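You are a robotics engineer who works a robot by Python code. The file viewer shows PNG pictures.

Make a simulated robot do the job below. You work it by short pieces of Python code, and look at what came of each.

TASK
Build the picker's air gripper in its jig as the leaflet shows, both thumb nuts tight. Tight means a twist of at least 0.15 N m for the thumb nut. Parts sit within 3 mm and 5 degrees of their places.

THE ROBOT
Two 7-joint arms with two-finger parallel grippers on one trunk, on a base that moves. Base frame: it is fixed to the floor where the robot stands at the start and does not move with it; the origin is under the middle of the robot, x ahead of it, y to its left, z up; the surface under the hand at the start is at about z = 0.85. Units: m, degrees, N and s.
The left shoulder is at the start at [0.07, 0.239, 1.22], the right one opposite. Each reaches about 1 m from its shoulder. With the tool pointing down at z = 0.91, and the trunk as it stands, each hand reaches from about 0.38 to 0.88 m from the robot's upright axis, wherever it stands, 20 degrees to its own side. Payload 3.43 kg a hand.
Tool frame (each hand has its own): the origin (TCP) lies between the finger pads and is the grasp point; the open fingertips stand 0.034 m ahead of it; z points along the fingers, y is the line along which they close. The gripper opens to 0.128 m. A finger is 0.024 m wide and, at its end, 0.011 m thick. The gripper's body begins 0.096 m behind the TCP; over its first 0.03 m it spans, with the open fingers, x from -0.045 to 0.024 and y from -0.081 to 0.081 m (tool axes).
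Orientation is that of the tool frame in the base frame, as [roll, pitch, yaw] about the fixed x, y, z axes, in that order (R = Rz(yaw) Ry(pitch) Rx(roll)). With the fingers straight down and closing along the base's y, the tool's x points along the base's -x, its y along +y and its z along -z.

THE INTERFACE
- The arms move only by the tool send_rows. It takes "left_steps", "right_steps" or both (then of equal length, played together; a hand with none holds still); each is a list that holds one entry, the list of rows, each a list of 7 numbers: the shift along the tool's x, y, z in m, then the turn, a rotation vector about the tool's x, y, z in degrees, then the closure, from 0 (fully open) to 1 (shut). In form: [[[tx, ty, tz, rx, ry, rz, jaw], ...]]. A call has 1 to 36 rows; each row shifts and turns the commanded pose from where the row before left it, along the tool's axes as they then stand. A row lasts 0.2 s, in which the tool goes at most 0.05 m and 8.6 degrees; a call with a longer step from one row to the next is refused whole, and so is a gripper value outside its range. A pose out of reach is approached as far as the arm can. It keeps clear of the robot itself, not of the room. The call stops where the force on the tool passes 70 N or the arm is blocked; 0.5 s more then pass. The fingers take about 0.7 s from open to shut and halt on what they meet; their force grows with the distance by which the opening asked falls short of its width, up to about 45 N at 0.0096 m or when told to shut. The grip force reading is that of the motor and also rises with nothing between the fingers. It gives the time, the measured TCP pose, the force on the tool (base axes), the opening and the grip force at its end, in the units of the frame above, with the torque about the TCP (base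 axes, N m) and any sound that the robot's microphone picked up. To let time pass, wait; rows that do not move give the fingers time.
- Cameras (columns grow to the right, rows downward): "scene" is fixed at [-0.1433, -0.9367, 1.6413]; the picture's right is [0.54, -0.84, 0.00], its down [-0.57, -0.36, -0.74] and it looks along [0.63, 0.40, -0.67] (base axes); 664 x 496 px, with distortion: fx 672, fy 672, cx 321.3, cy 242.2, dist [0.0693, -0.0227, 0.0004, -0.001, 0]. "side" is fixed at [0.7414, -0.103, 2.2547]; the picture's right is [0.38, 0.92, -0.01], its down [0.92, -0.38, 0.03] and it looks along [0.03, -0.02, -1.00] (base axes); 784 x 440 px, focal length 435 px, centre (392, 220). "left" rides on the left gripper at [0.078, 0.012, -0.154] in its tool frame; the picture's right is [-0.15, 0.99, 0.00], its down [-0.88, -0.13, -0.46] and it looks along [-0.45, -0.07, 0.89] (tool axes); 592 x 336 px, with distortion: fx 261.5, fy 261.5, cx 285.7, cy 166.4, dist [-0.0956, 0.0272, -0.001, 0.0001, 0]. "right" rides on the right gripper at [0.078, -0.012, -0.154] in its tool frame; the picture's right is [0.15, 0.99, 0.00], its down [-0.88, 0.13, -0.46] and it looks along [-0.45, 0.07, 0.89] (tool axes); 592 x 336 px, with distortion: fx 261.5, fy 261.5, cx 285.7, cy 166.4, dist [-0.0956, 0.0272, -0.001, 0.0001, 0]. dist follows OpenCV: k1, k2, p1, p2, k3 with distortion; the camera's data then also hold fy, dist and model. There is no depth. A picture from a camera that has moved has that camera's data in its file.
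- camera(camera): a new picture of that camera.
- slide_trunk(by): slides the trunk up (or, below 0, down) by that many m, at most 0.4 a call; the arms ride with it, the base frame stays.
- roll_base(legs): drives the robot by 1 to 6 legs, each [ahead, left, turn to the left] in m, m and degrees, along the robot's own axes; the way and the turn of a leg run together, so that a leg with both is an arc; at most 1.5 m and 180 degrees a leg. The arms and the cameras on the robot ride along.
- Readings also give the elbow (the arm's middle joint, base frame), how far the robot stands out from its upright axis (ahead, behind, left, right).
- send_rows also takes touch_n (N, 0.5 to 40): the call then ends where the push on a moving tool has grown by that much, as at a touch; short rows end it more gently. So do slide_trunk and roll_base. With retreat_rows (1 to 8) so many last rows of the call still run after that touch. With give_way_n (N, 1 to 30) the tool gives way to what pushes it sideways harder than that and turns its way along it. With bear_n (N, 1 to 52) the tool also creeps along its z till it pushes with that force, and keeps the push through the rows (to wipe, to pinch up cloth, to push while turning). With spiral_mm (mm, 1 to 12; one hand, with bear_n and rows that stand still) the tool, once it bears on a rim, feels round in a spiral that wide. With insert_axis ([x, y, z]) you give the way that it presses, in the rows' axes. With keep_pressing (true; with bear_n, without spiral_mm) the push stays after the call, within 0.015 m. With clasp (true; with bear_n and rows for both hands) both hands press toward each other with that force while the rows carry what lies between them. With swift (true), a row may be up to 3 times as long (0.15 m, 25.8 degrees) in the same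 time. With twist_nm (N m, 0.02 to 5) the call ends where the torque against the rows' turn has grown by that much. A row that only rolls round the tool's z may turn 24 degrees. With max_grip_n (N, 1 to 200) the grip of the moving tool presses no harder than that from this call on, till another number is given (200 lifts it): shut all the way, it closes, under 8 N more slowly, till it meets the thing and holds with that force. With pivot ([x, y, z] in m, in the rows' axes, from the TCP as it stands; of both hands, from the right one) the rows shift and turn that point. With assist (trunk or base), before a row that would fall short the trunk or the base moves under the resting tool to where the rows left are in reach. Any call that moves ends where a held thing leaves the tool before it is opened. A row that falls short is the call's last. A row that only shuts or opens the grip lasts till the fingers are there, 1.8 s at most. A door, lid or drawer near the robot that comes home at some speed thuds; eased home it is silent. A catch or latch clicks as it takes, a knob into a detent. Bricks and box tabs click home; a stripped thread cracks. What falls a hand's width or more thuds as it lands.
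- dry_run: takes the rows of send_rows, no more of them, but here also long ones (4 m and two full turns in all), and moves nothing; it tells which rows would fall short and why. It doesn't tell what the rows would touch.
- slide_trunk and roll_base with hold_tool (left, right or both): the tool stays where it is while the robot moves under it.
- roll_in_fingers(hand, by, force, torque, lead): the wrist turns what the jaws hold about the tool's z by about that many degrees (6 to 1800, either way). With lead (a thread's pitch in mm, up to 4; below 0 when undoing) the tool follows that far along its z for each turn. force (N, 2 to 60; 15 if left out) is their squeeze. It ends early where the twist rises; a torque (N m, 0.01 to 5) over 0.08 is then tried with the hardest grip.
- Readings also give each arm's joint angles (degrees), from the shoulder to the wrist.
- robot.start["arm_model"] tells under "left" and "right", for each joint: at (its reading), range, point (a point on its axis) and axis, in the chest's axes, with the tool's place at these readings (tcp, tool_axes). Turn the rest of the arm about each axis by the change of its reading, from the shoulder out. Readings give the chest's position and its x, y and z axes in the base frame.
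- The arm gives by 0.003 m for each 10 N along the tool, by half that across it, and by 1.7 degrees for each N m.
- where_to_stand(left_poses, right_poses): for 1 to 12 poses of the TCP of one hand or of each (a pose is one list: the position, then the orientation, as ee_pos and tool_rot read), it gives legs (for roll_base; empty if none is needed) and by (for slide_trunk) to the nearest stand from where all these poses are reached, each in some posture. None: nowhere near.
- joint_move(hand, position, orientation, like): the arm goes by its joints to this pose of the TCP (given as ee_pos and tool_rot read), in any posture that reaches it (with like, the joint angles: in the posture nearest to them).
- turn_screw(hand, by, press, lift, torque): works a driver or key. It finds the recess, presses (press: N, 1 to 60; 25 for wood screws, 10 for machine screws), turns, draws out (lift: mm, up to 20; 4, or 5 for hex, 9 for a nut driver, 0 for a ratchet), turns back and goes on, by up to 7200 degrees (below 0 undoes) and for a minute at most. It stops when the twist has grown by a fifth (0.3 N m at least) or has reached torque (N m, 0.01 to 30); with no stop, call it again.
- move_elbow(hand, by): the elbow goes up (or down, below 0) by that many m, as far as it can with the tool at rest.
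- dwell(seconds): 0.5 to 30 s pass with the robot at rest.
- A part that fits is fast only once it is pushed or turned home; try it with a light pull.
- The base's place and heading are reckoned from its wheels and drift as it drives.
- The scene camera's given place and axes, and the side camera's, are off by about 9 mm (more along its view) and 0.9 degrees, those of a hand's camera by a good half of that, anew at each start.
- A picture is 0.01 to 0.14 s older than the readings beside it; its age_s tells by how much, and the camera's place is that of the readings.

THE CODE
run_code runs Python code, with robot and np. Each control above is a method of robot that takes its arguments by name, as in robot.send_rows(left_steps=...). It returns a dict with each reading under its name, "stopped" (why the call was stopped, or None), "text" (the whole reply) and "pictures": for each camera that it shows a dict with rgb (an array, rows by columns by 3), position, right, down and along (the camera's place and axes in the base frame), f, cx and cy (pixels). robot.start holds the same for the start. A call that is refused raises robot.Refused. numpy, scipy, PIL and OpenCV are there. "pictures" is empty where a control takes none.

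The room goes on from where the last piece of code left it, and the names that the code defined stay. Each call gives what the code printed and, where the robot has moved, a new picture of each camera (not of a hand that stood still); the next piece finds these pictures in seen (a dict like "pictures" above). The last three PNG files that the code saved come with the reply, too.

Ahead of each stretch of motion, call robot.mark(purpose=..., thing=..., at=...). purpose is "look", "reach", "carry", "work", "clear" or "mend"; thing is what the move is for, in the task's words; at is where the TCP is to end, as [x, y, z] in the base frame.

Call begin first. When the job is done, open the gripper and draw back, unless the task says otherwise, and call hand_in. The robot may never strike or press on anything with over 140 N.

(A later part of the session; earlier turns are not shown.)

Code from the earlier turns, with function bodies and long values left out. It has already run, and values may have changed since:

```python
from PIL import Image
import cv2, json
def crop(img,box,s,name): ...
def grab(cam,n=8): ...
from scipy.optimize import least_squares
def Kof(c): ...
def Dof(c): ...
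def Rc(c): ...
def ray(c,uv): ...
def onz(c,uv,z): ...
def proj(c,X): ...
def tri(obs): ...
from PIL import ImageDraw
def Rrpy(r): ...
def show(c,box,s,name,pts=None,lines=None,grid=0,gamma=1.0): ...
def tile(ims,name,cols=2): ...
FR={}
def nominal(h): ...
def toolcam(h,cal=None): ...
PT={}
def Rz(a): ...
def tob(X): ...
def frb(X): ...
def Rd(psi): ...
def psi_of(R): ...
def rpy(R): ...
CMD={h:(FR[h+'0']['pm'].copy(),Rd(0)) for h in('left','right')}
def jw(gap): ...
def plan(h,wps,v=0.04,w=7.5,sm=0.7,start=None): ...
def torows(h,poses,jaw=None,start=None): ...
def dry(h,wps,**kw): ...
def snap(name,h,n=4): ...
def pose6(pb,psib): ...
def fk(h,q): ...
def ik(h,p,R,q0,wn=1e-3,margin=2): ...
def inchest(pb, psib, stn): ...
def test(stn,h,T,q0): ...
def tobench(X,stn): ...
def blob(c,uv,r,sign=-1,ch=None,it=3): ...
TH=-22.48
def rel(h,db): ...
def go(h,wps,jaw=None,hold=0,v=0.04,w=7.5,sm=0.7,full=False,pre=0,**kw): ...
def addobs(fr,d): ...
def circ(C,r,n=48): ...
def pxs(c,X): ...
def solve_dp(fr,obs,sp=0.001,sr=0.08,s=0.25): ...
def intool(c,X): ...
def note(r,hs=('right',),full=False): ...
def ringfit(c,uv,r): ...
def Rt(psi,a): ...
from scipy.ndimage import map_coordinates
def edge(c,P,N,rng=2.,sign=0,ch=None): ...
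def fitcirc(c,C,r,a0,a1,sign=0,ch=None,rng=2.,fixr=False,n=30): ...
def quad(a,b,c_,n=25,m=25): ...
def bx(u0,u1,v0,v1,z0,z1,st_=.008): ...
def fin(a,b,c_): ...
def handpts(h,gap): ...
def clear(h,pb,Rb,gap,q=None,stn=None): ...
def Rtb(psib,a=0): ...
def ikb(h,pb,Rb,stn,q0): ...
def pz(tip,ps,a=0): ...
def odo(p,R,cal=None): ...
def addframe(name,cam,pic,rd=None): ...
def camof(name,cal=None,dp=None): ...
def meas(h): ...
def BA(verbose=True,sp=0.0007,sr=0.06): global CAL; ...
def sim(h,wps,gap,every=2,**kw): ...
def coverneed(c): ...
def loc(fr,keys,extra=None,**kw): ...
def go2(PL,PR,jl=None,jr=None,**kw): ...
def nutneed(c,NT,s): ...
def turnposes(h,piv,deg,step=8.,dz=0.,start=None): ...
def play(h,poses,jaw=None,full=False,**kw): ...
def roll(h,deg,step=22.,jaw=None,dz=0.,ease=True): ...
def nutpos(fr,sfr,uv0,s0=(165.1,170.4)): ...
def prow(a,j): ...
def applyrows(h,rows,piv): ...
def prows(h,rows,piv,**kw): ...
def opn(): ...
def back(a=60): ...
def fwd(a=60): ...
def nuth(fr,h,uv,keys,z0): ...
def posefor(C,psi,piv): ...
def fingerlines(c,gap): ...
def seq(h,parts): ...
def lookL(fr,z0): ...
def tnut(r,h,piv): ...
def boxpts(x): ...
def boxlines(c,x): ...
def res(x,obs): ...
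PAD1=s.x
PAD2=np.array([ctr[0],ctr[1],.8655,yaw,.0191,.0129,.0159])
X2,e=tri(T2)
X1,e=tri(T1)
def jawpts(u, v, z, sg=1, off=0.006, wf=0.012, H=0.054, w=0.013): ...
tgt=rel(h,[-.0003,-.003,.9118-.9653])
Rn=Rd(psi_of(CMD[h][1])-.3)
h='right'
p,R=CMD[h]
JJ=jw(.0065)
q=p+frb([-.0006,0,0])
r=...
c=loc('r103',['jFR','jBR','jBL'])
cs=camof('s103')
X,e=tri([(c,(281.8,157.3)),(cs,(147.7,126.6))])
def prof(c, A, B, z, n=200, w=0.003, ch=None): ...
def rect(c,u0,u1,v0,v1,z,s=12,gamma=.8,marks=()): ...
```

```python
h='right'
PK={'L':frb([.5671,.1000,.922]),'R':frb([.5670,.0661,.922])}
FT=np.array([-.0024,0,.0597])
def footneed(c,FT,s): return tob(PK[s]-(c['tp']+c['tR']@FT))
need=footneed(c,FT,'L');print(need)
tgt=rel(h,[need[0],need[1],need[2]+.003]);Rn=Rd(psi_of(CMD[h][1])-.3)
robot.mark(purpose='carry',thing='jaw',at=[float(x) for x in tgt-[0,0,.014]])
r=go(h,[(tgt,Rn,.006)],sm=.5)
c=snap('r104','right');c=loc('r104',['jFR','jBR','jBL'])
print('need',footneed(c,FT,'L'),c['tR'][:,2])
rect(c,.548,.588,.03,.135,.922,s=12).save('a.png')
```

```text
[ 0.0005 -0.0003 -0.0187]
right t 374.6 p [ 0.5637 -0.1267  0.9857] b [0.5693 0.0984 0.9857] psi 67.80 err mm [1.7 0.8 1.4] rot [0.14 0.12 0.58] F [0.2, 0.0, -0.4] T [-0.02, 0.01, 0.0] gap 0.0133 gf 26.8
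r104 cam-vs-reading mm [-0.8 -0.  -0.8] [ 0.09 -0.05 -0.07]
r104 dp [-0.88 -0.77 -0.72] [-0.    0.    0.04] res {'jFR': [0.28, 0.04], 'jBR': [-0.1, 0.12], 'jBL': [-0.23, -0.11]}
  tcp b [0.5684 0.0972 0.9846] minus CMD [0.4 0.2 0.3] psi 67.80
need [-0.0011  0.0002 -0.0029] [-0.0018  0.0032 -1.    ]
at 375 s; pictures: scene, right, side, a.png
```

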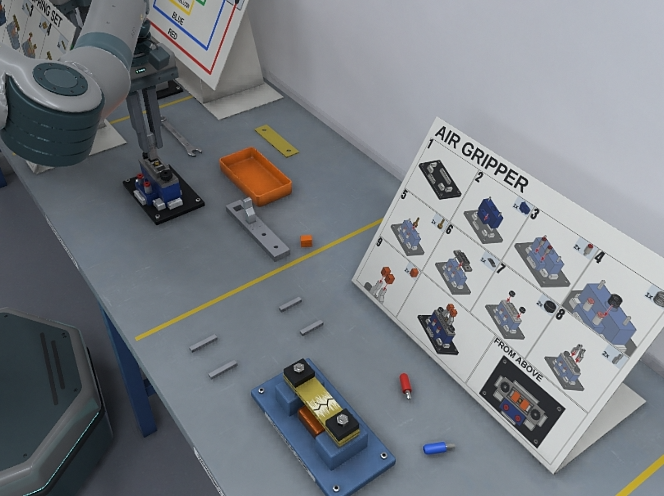

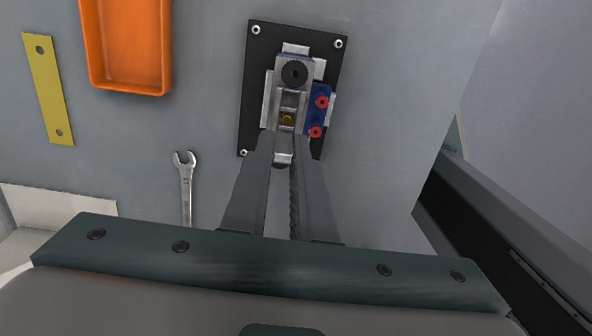

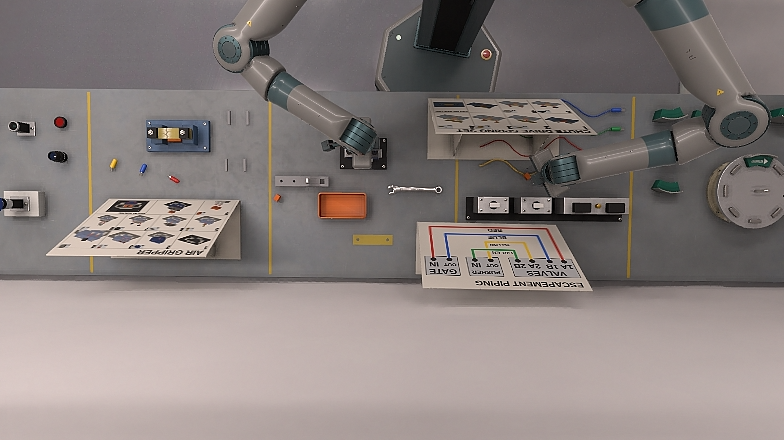

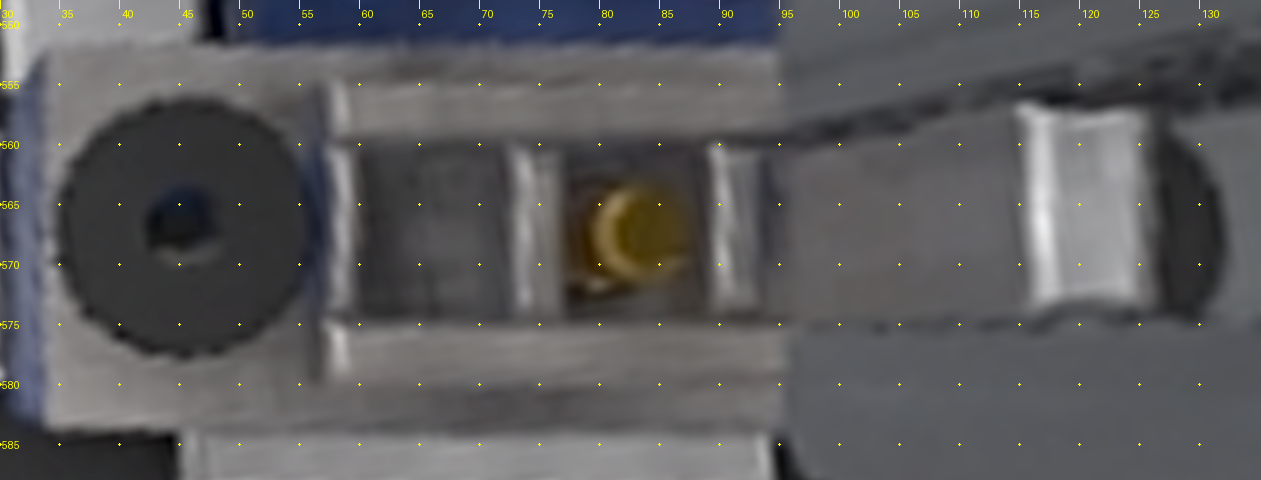

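```python
h='right'
def insert(h,corr,depth,step=.002,first=.0008,**kw):
    p,R=CMD[h];q=p+frb([corr[0],corr[1],0]);ds=[first]+list(np.arange(first+.0012,depth,step))+[depth]
    poses=[(q-[0,0,d],R) for d in ds];rows=torows(h,poses)
    r=robot.send_rows(**{h+'_steps':[rows]},**kw);CMD[h]=poses[-1];note(r,(h,));return r,q
r,q=insert(h,(-.001,.0002),.0175,touch_n=6)
c=snap('r105','right');c=loc('r105',['jFR','jBR','jBL'])
print('need',footneed(c,FT,'L'),r.get('stopped'))
addframe('s105','scene',grab('scene'))
rect(c,.548,.588,.03,.135,.922,s=12).save('a.png')
show(camof('s105'),(125,120,195,190),11,'c.png',gamma=.7,grid=10)
```

```text
STOPPED: stopped in row 10 (right hand): the force on the tool changed by as much as was asked; the commanded pose now lies on the row's line, as far along as the tool got
right t 377.4 p [ 0.5622 -0.1251  0.9713] b [0.5673 0.0994 0.9713] psi 67.80 err mm [1.1 1.9 4.5] rot [0.14 0.12 0.58] F [-0.1, -0.6, -0.1] T [0.0, -0.04, 0.01] gap 0.0133 gf 27.7
r105 cam-vs-reading mm [-1.7 -1.  -1.5] [ 0.   -0.06 -0.05]
r105 dp [ 0.05 -1.09 -0.44] [-0.01 -0.01  0.04] res {'jFR': [0.25, 0.04], 'jBR': [-0.05, 0.13], 'jBL': [-0.21, -0.13]}
  tcp b [0.5672 0.0976 0.9701] minus CMD [0.2 0.4 3.3] psi 67.81
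need [ 0.0001 -0.0001  0.0116] stopped in row 10 (right hand): the force on the tool changed by as much as was asked; the commanded pose now lies on the row's line, as far along as the tool got
at 377 s; pictures: scene, right, side, a.png, c.png
```

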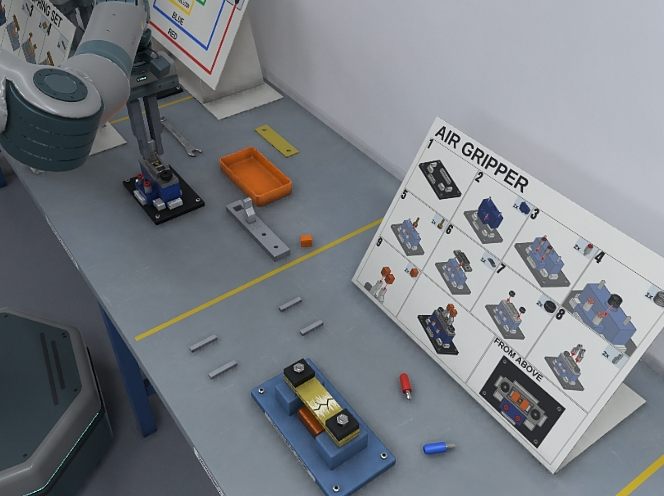

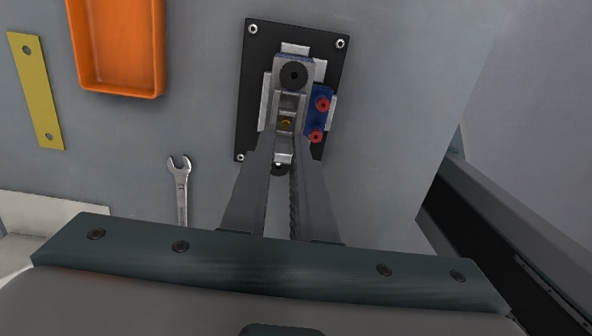

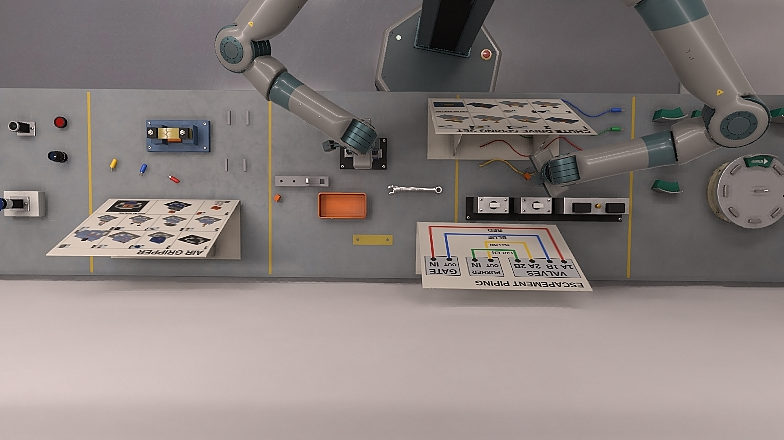

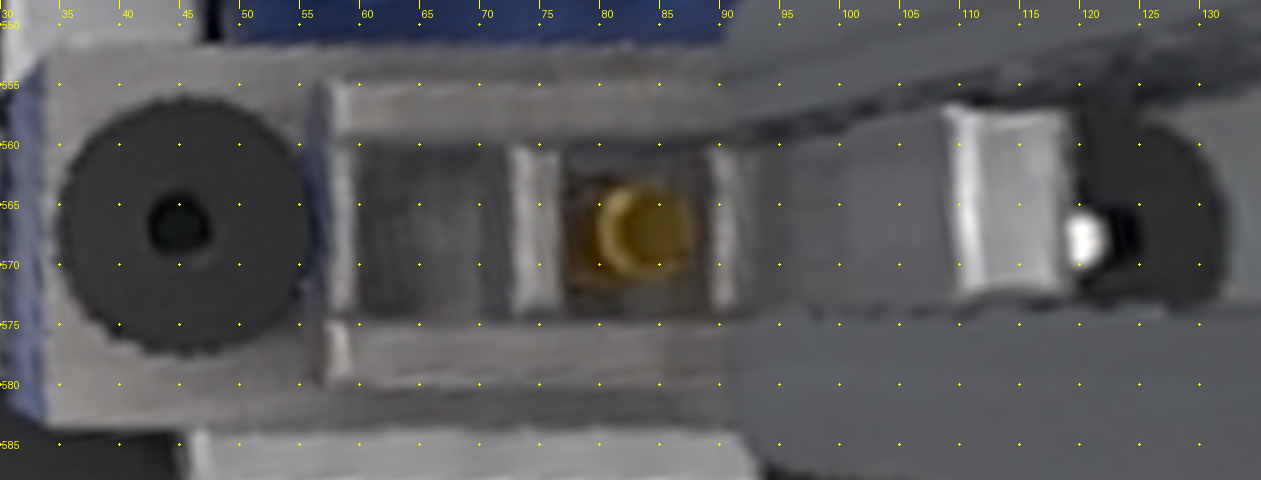

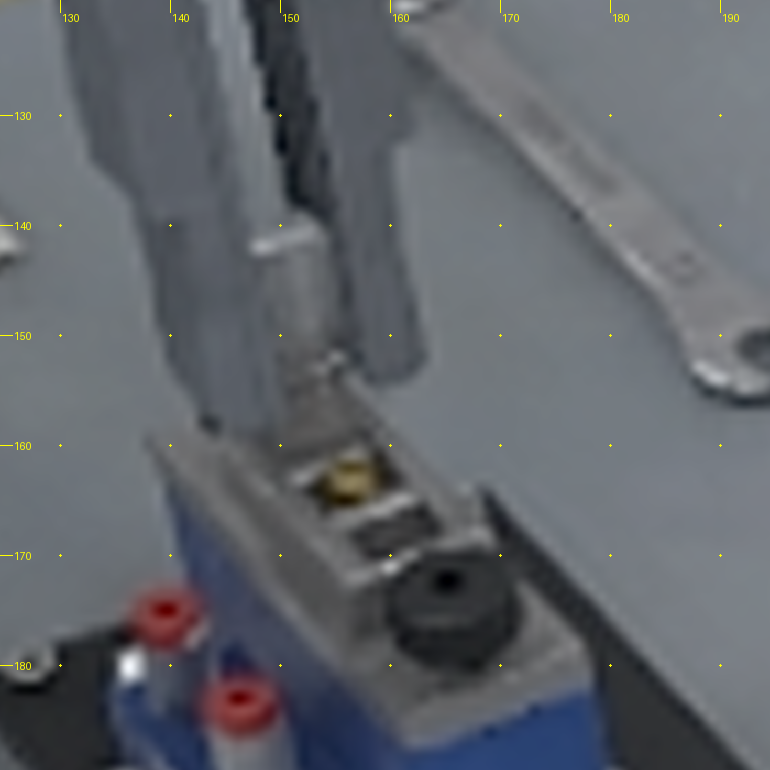

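```python
h='right'
CMD[h]=(np.r_[CMD[h][0][:2],.9698],CMD[h][1])
robot.mark(purpose='work',thing='jaw',at=[float(x) for x in CMD[h][0]])
r,q=insert(h,(0,0),.008,step=.0012,touch_n=17)
c=snap('r106','right');c=loc('r106',['jFR','jBR','jBL'])
print('need',footneed(c,FT,'L'),r.get('stopped'))
tile([show(camof(f),(255,115,310,175),11,None,gamma=.7,grid=10) for f in('r105','r106')],'a.png',2)
```

```text
right t 379.1 p [ 0.5623 -0.1249  0.9711] b [0.5674 0.0996 0.9711] psi 67.90 err mm [1.2 2.1 9.3] rot [0.01 0.07 0.68] F [-2.5, -0.4, 16.9] T [-0.11, 0.12, 0.03] gap 0.0133 gf 27.6
r106 cam-vs-reading mm [-2.4 -1.4 -0.3] [ 0.07  0.01 -0.13]
r106 dp [ 0.1  -0.92 -0.9 ] [-0.01 -0.01  0.03] res {'jFR': [0.23, -0.01], 'jBR': [-0.05, 0.11], 'jBL': [-0.17, -0.04]}
  tcp b [0.567  0.0977 0.97  ] minus CMD [-0.1  0.5  8.2] psi 67.86
need [ 0.0002 -0.0001  0.0117] None
at 379 s; pictures: scene, side, a.png
```

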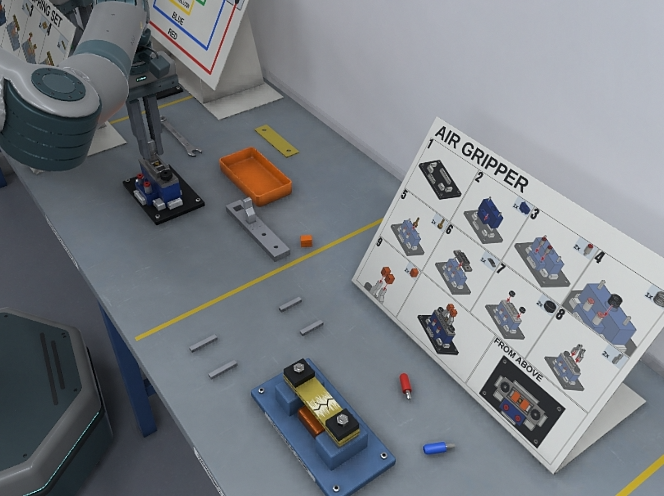

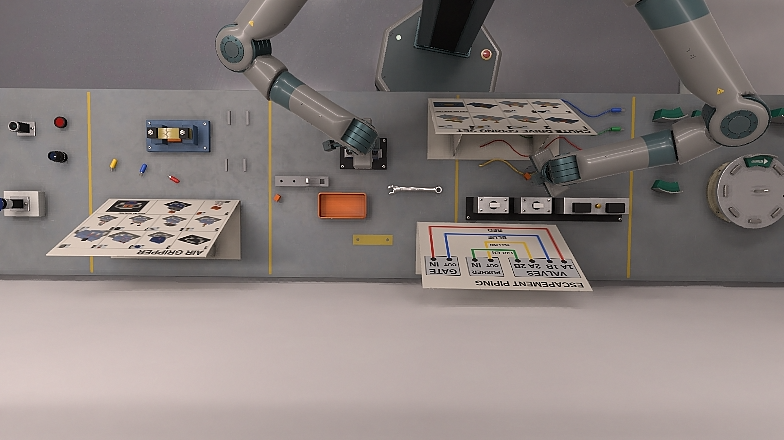

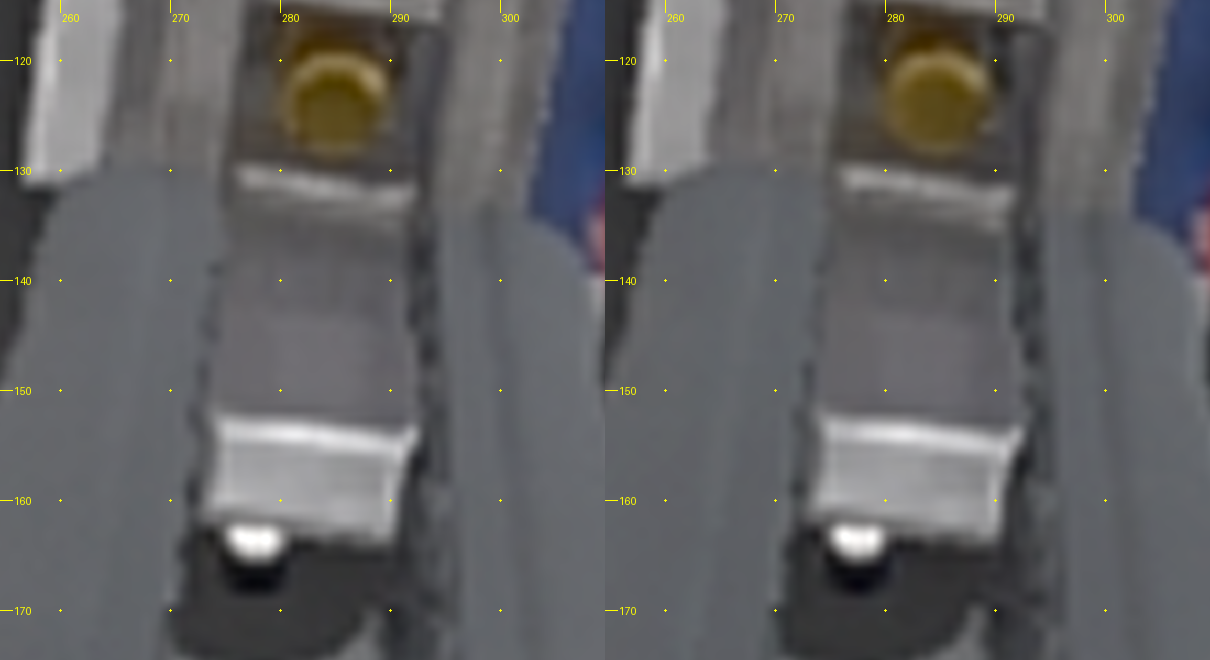

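```python
h='right'
p,R=CMD[h];q=p+[0,0,.0072]
away=q+frb([0,-.02,.025])
robot.mark(purpose='clear',thing='jaw',at=[float(x) for x in away])
poses=[(p+[0,0,.004],R),(q,R),(q,R),(q,R)]
CMD[h]=(q,R);poses+=plan(h,[(away,R,.012)],sm=.3);CMD[h]=(p,R)
r=play(h,poses,jaw=[(3,jw(.028))])
c=snap('r107','right');c=loc('r107',['jFR','jBR','jBL'])
tgt=frb([.6568,-.0895,.9115])
wJ=[(frb([.60,.01,1.0]),R),(frb([.652,-.08,.985]),R),(tgt+[0,0,.04],R,.015),(tgt,R,.009)]
robot.mark(purpose='reach',thing='jaw',at=[float(x) for x in tgt])
r=go(h,wJ,sm=.6)
c=snap('r108','right');addframe('s108','scene',grab('scene'))
show(c,(245,100,320,200),9,'a.png',gamma=.7,grid=10,lines=[proj(c,L) for L in jawpts(.657,-.0857,.9063)])
print(intool(c,X1))
show(camof('r107'),(240,60,330,200),7,'b.png',gamma=.7,grid=10)
show(camof('s108'),(125,120,195,190),11,'c.png',gamma=.7,grid=10)
```

```text
right t 381.4 p [ 0.5531 -0.1437  0.9966] b [0.566  0.0787 0.9966] psi 67.90 err mm [-0.3  1.7  2.6] rot [ 0.17 -0.32  0.67] F [0.4, 0.0, -0.6] T [-0.01, -0.01, -0.01] gap 0.0283 gf 0.1
r107 cam-vs-reading mm [ 0.8 -0.6 -0.9] [-0.15 -0.01 -0.08]
r107 dp [ 0.37 -1.19  3.85] [ 0.02 -0.04 -0.03] res {'jFR': [0.21, 0.25], 'jBR': [-1.48, 0.22], 'jBL': [0.62, -4.24]}
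  tcp b [0.5673 0.0776 0.9999] minus CMD [0.3 0.4 5.9] psi 67.83
right t 384.3 p [ 0.5738 -0.3327  0.9102] b [ 0.6574 -0.088   0.9102] psi 67.80 err mm [ 1.1  1.1 -1.3] rot [ 0.21 -0.23  0.58] F [-0.1, -0.1, -0.5] T [-0.03, -0.03, 0.01] gap 0.0283 gf 0.1
r108 cam-vs-reading mm [-0.5 -0.4  0.9] [-0.18 -0.    0.09]
[-0.0026  0.0002  0.0043]
at 384 s; pictures: scene, right, side, a.png, b.png, c.png
```

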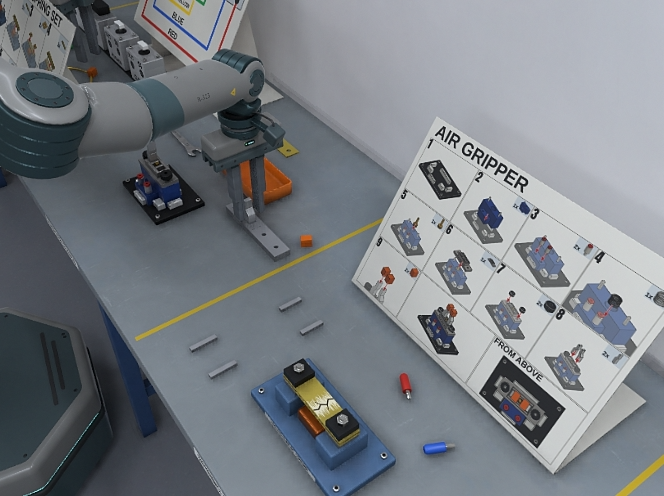

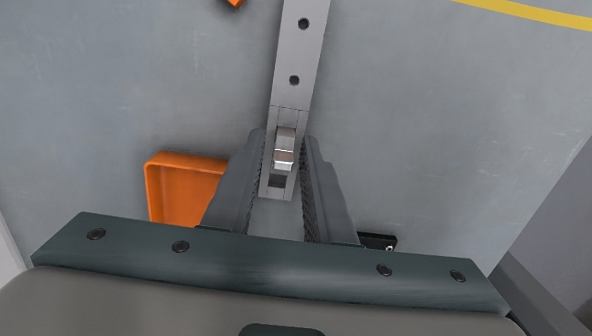

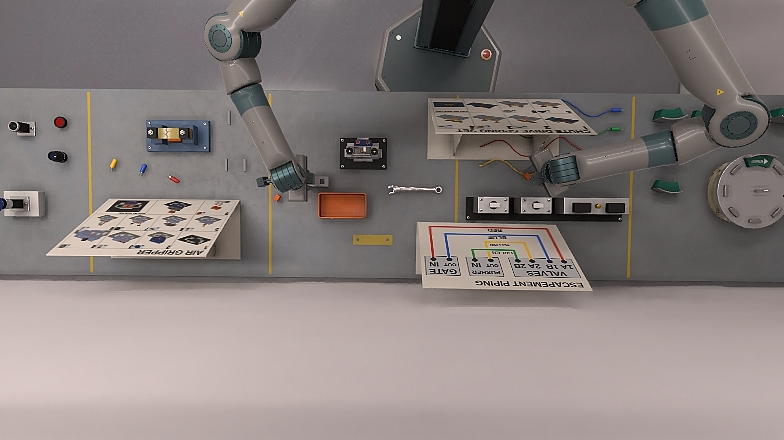

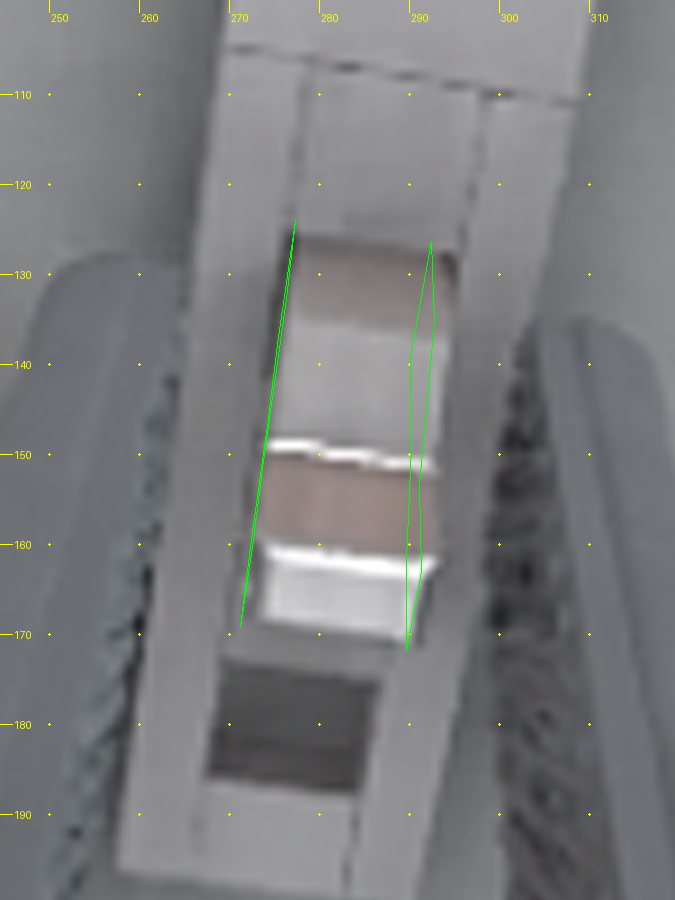

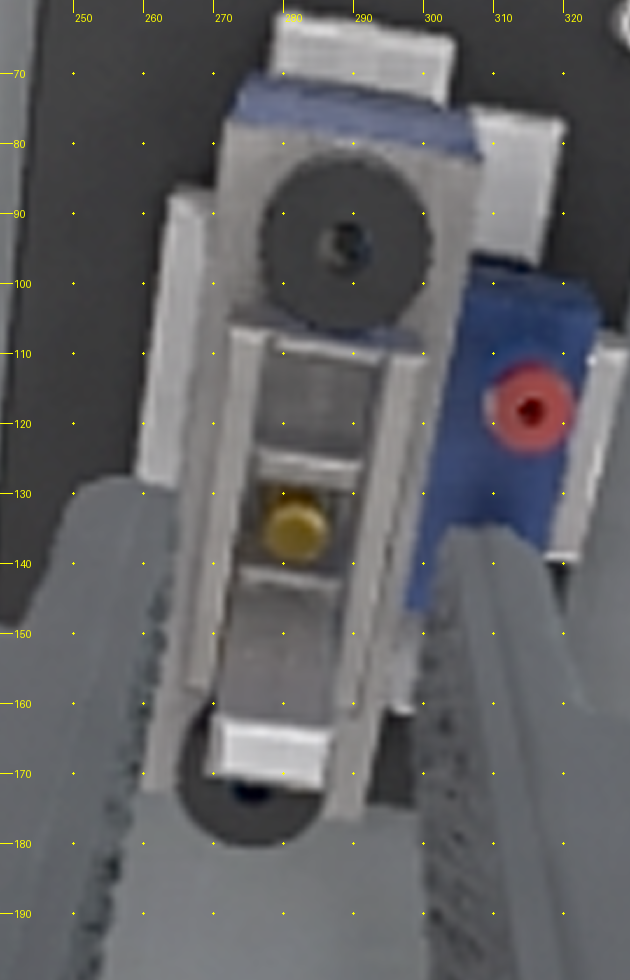

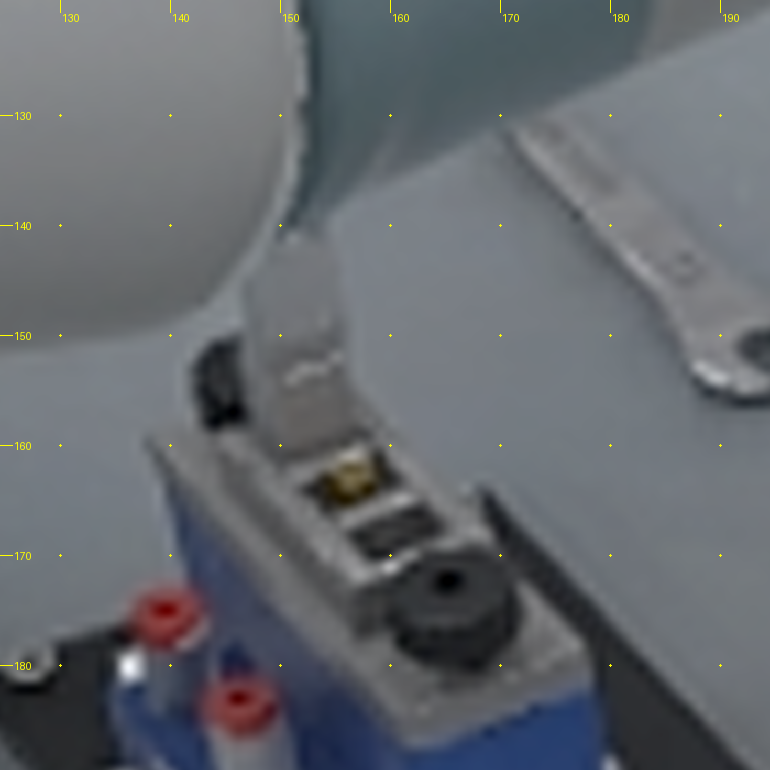

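```python
h='right'
FR['r107'].pop('dp',None);loc('r107',['jFR','jBR'])
p,R=CMD[h]
q=p+frb([-.0006,0,0])
r=play(h,[(q,R),(q,R)],jaw=[(1,JJ)])
c=snap('r109','right')
if .010<r['right_finger_gap']<.016:
    R2=Rd(90+TH-.5)
    tgt=frb([.567,.0685,.9875])
    wK=[(q+[0,0,.018],R,.006),(q+frb([-.005,.005,.075]),R,.025),(frb([.575,.05,1.008]),R2),(tgt+[0,0,.012],R2,.015),(tgt,R2,.006)]
    robot.mark(purpose='carry',thing='jaw',at=[float(x) for x in tgt-[0,0,.018]])
    r=go(h,wK,sm=.6);print(r.get('stopped'))
    c=snap('r110','right');addframe('s110','scene',grab('scene'))
    c=loc('r110',['jFR','jBR'])
    FT2=np.array([.0032,0,.0584]);print('need',footneed(c,FT2,'R'))
    tile([show(camof('r109'),(245,100,320,190),9,None,gamma=.7,grid=10),show(c,(245,100,320,190),9,None,gamma=.7,grid=10)],'a.png',2)
    rect(c,.548,.588,.03,.135,.922,s=12).save('b.png')
    show(camof('s110'),(125,115,195,190),11,'c.png',gamma=.7,grid=10)
```

```text
r107 dp [-0.23 -0.85 -0.96] [-0.01  0.   -0.02] res {'jFR': [0.23, -0.06], 'jBR': [-0.22, 0.13]}
  tcp b [0.5667 0.0777 0.9951] minus CMD [-90.1 167.2  83.6] psi 67.84
right t 384.9 p [ 0.5738 -0.3325  0.9129] b [ 0.6573 -0.0879  0.9129] psi 67.80 err mm [1.7 1.1 1.4] rot [ 0.21 -0.23  0.58] F [-0.3, 0.1, 1.1] T [0.0, 0.02, -0.01] gap 0.0136 gf 30.2
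r109 cam-vs-reading mm [-0.2 -0.5 -2.5] [-0.1  0.1  0.1]
right t 388.2 p [ 0.5505 -0.1537  0.988 ] b [0.5674 0.0685 0.988 ] psi 67.80 err mm [ 0.4 -0.2  0.5] rot [ 0.21 -0.23  0.78] F [-0.1, -1.0, -0.2] T [-0.01, -0.04, 0.03] gap 0.0136 gf 29.6
None
r110 cam-vs-reading mm [-0.6  1.4 -0.7] [-0.14  0.02 -0.01]
r110 dp [-0.32 -1.03 -0.29] [-0.01  0.   -0.  ] res {'jFR': [0.04, 0.02], 'jBR': [-0.05, 0.04]}
  tcp b [0.567  0.068  0.9873] minus CMD [-0.  -0.5 -0.2] psi 67.79
need [-0.0001  0.0011 -0.0069]
at 388 s; pictures: scene, right, side, a.png, b.png, c.png
```

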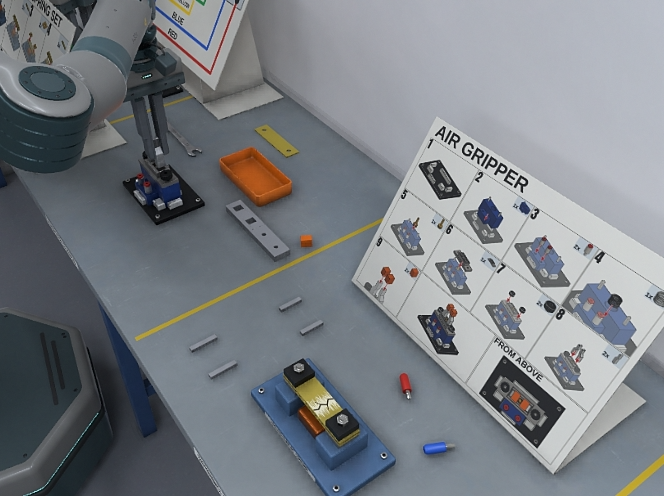

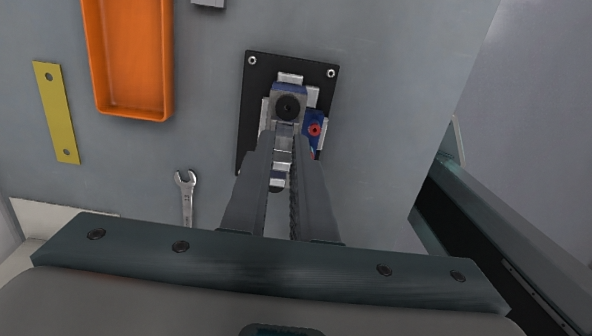

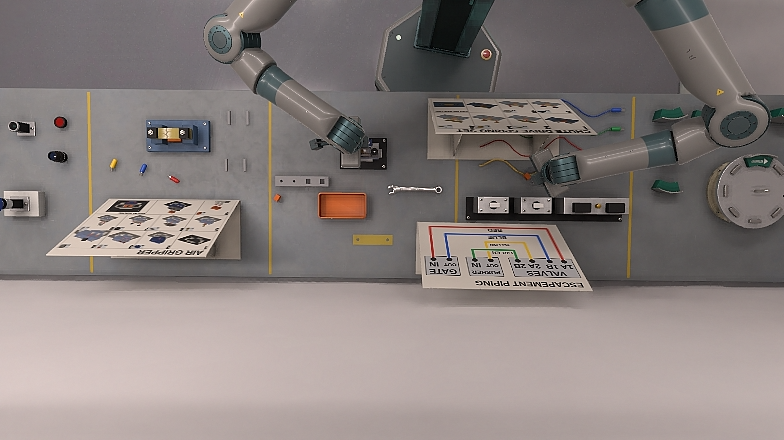

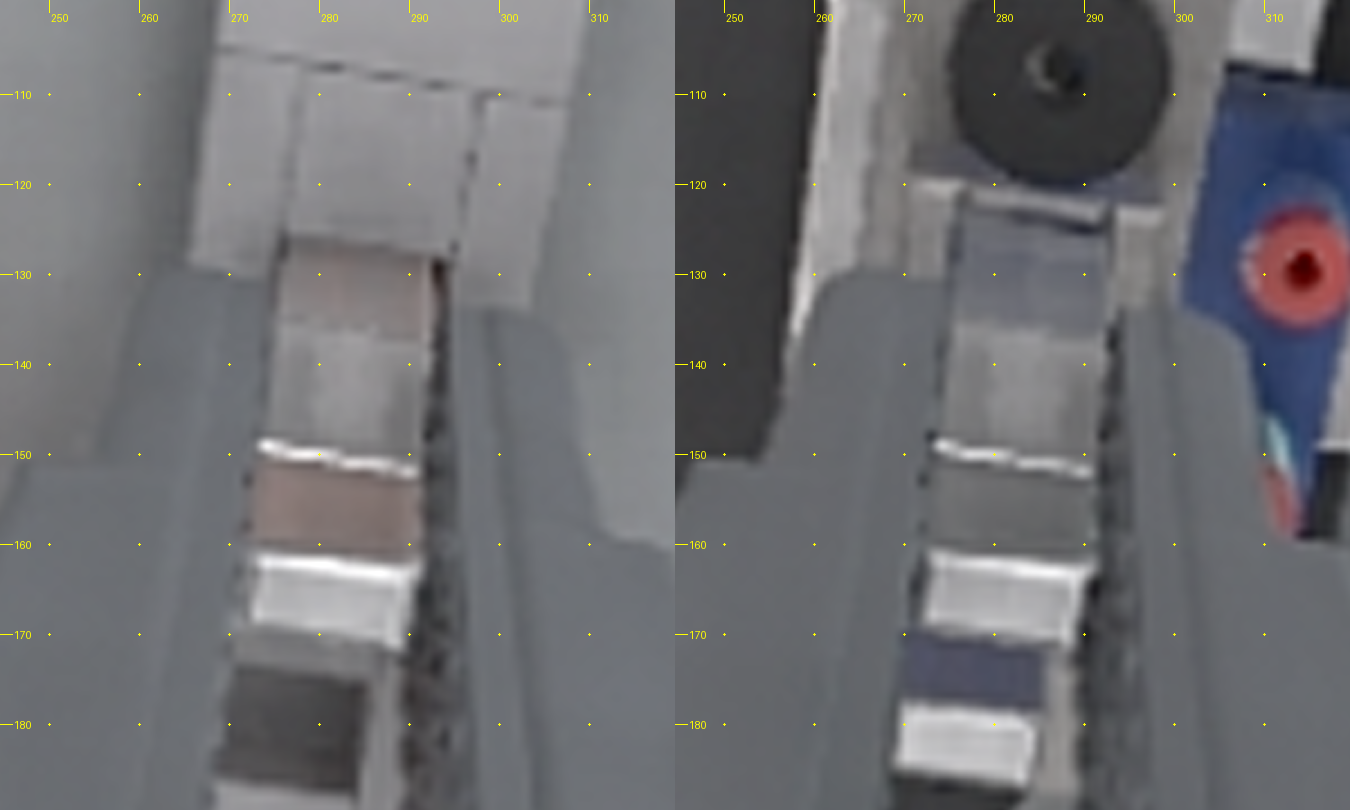

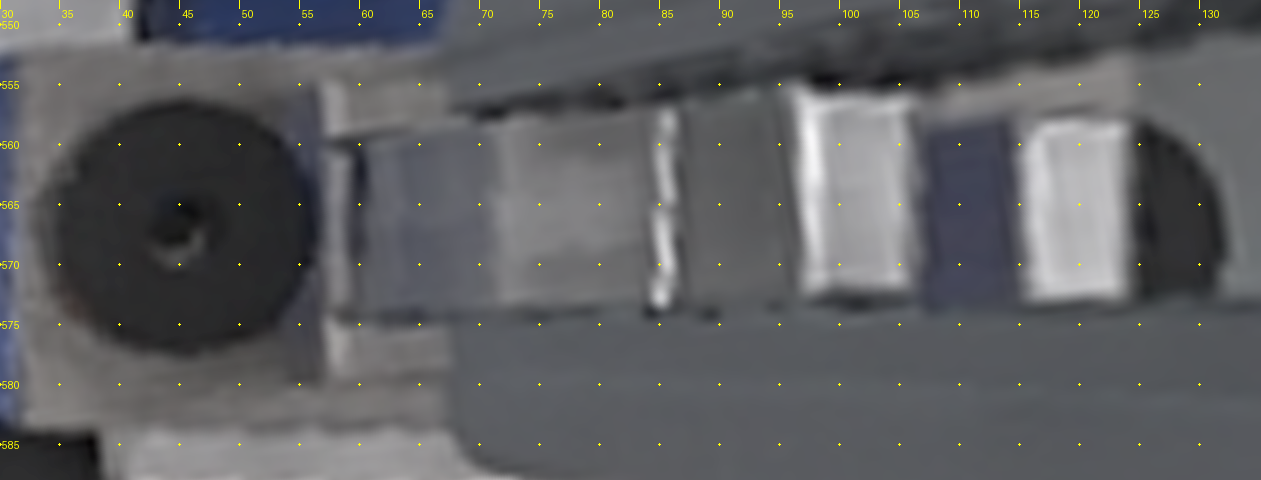

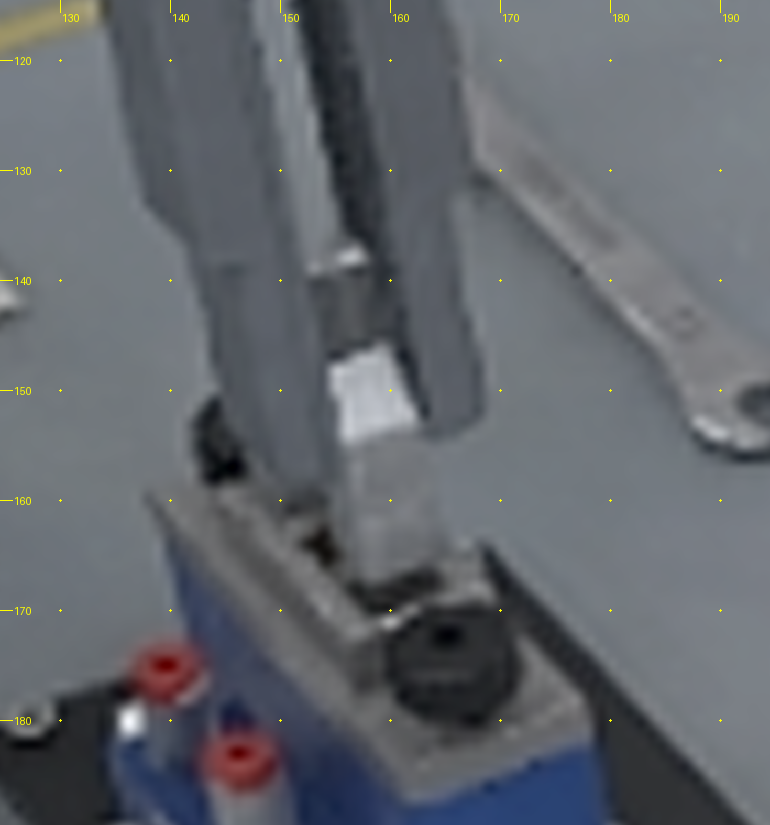

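```python
h='right'
c=camof('r110');z=c['tp'][2]-.0584
for p_ in((277,123.3),(292,125.6)): print(intool(c,onz(c,p_,z)),tob(onz(c,p_,z)))
r,q=insert(h,(-.0001,.0016),.022,first=.0015,touch_n=8)
c=snap('r111','right');c=loc('r111',['jFR','jBR'])
print('need',footneed(c,FT2,'R'),r.get('stopped'))
addframe('s111','scene',grab('scene'))
show(c,(245,100,320,200),9,'a.png',gamma=.7,grid=10)
show(camof('s111'),(125,120,195,190),11,'c.png',gamma=.7,grid=10)
```

```text
[ 0.0102 -0.0065  0.0584] [0.5737 0.0581 0.9289]
[0.0101 0.0065 0.0583] [0.5607 0.0581 0.9289]
STOPPED: stopped in row 12 (right hand): the force on the tool changed by as much as was asked; the commanded pose now lies on the row's line, as far along as the tool got
right t 391.4 p [ 0.5514 -0.1516  0.9701] b [0.5674 0.0708 0.9701] psi 67.80 err mm [0.7 0.4 4.6] rot [ 0.21 -0.23  0.78] F [-0.6, 0.9, -0.2] T [-0.02, 0.04, 0.02] gap 0.0136 gf 29.4
r111 cam-vs-reading mm [-0.5  0.1 -1. ] [-0.18  0.03  0.1 ]
r111 dp [-0.2  -0.79 -0.42] [-0.01  0.   -0.02] res {'jFR': [0.09, -0.1], 'jBR': [-0.09, 0.15]}
  tcp b [0.5673 0.0699 0.9692] minus CMD [ 0.4 -0.2  3.7] psi 67.83
need [-0.0004 -0.0008  0.0112] stopped in row 12 (right hand): the force on the tool changed by as much as was asked; the commanded pose now lies on the row's line, as far along as the tool got
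at 391 s; pictures: scene, right, side, a.png, c.png
```

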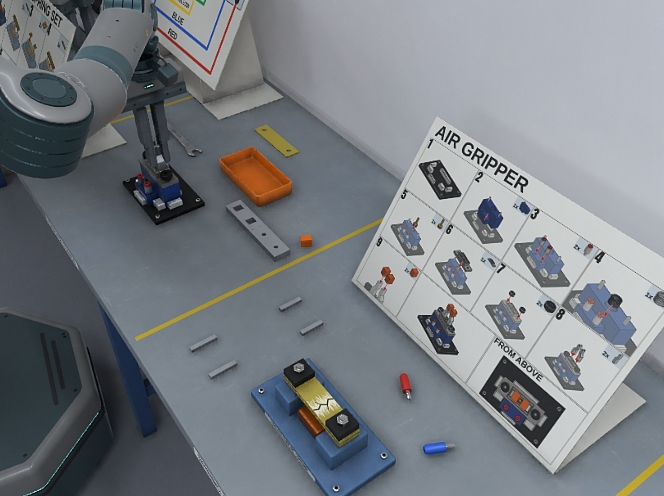

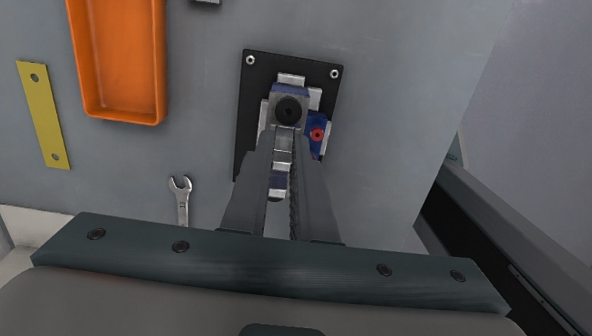

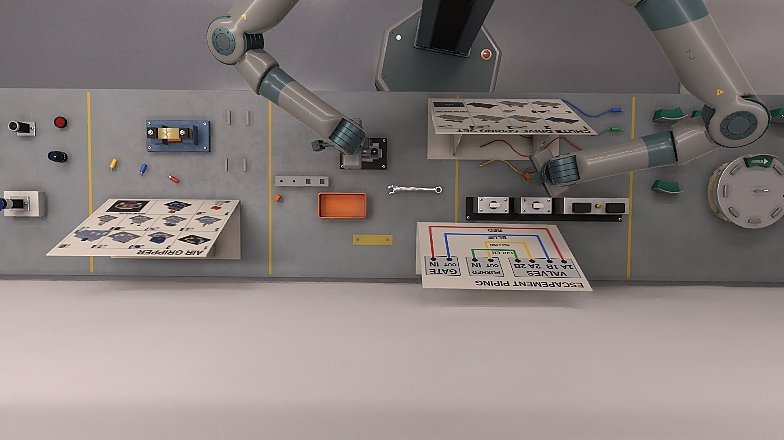

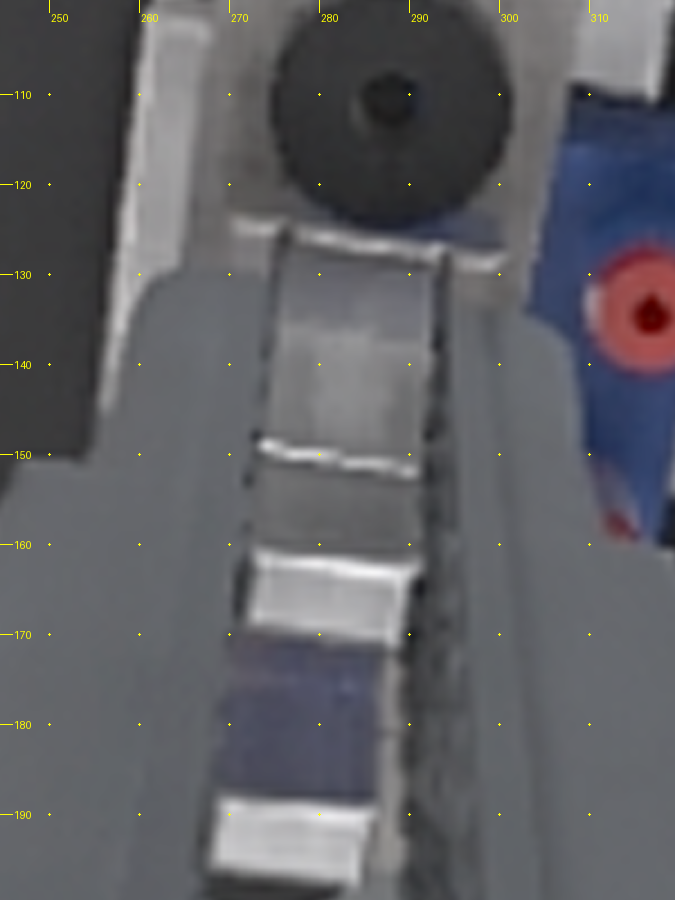

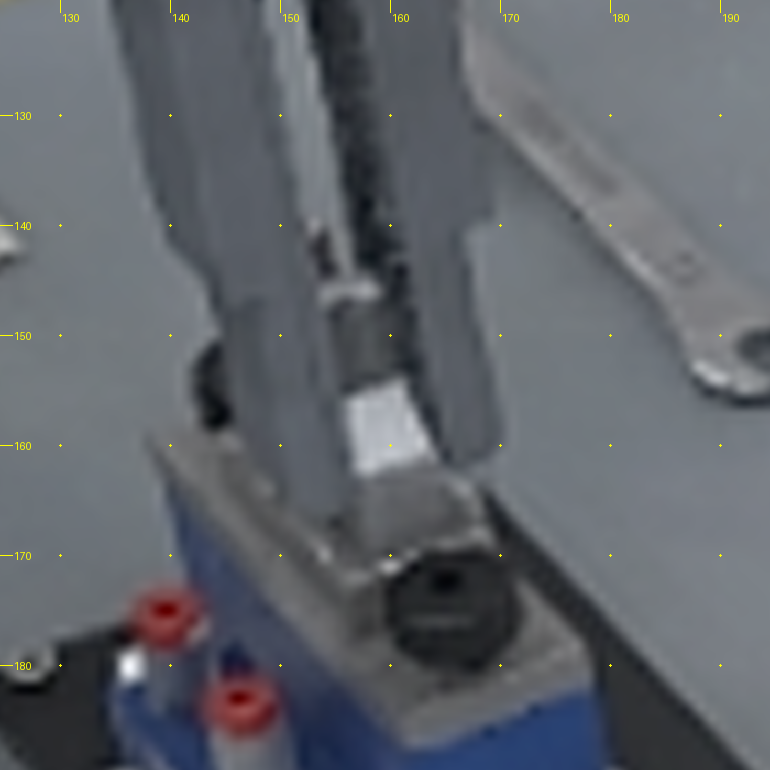

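```python
from scipy.spatial import ConvexHull
ORG=[1,-.2,-.8]
def silpts(c,P3,ok=None,n=7):
    P=proj(c,P3);hv=ConvexHull(P).vertices;out=[]
    ctr=P.mean(0)
    for a,b in zip(hv,np.roll(hv,-1)):
        d=P[b]-P[a];L=np.linalg.norm(d)
        if L<4: continue
        nn=np.array([d[1],-d[0]])/L;nn*=np.sign(nn@(P[a]-ctr))
        for t in np.linspace(1.5/L,1-1.5/L,max(2,int(L/1.5))):
            p=P[a]+t*d
            if ok is None or ok(p,a,b): out.append((a,b,t,p,nn))
    return out
def fitbox(cs_,x0,free,ok=None,ch=ORG,it=3,fn=None,rng0=2.5):
    fn=fn or (lambda c,x: boxpts(x));x=np.array(x0,float);sc=np.array([1e-3]*3+[1]+[1e-3]*3+[1]*(len(x)-7))[free]
    for k in range(it):
        D=[]
        for c in cs_:
            S=silpts(c,fn(c,x),ok);E,w=edge(c,np.array([s[3] for s in S]),np.array([s[4] for s in S]),rng0 if k==0 else 1.2,-1,ch)
            D.append([(s[0],s[1],e,s[4]) for s,e,ww in zip(S,E,w) if ww>.3*np.median(w)])
        def f(y):
            z=x.copy();z[free]=y;out=[]
            for c,d in zip(cs_,D):
                P=proj(c,fn(c,z))
                for a,b,e,nn in d:
                    t=P[b]-P[a];m=np.array([t[1],-t[0]])/np.linalg.norm(t);m*=np.sign(m@nn);out.append((e-P[a])@m)
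            return np.array(out)
        s=least_squares(f,x[free],x_scale=sc,loss='soft_l1',f_scale=.3);x[free]=s.x
    return x,np.std(s.fun)
cl=camof('l100')
x,e=fitbox([cl],PAD2,[0,1,3,4,5]);print(np.round(x,4),e);PAD2=x.copy()
x1,e=fitbox([camof(f) for f in('r7','r3','r22','r28')],PAD1,[0,1,2,3,4,5,6]);print(np.round(x1,4),e)
print('pad2 in tool',intool(cl,frb(PAD2[:3])),tob(cl['tp']),tob(CMD['left'][0]))
show(cl,(252,105,302,155),16,'a.png',gamma=.7,lines=boxlines(cl,PAD2))
```

```text
[ 0.6347  0.6061  0.8655 38.2602  0.0185  0.0129  0.0159] 0.2799321400442397
[  0.7098  -0.1908   0.8676 -32.1746   0.0185   0.0126   0.0184] 0.6126068302817692
pad2 in tool [-0.0005 -0.0034  0.0645] [0.6374 0.6084 0.93  ] [0.637 0.605 0.93 ]
at 391 s; pictures: a.png
```

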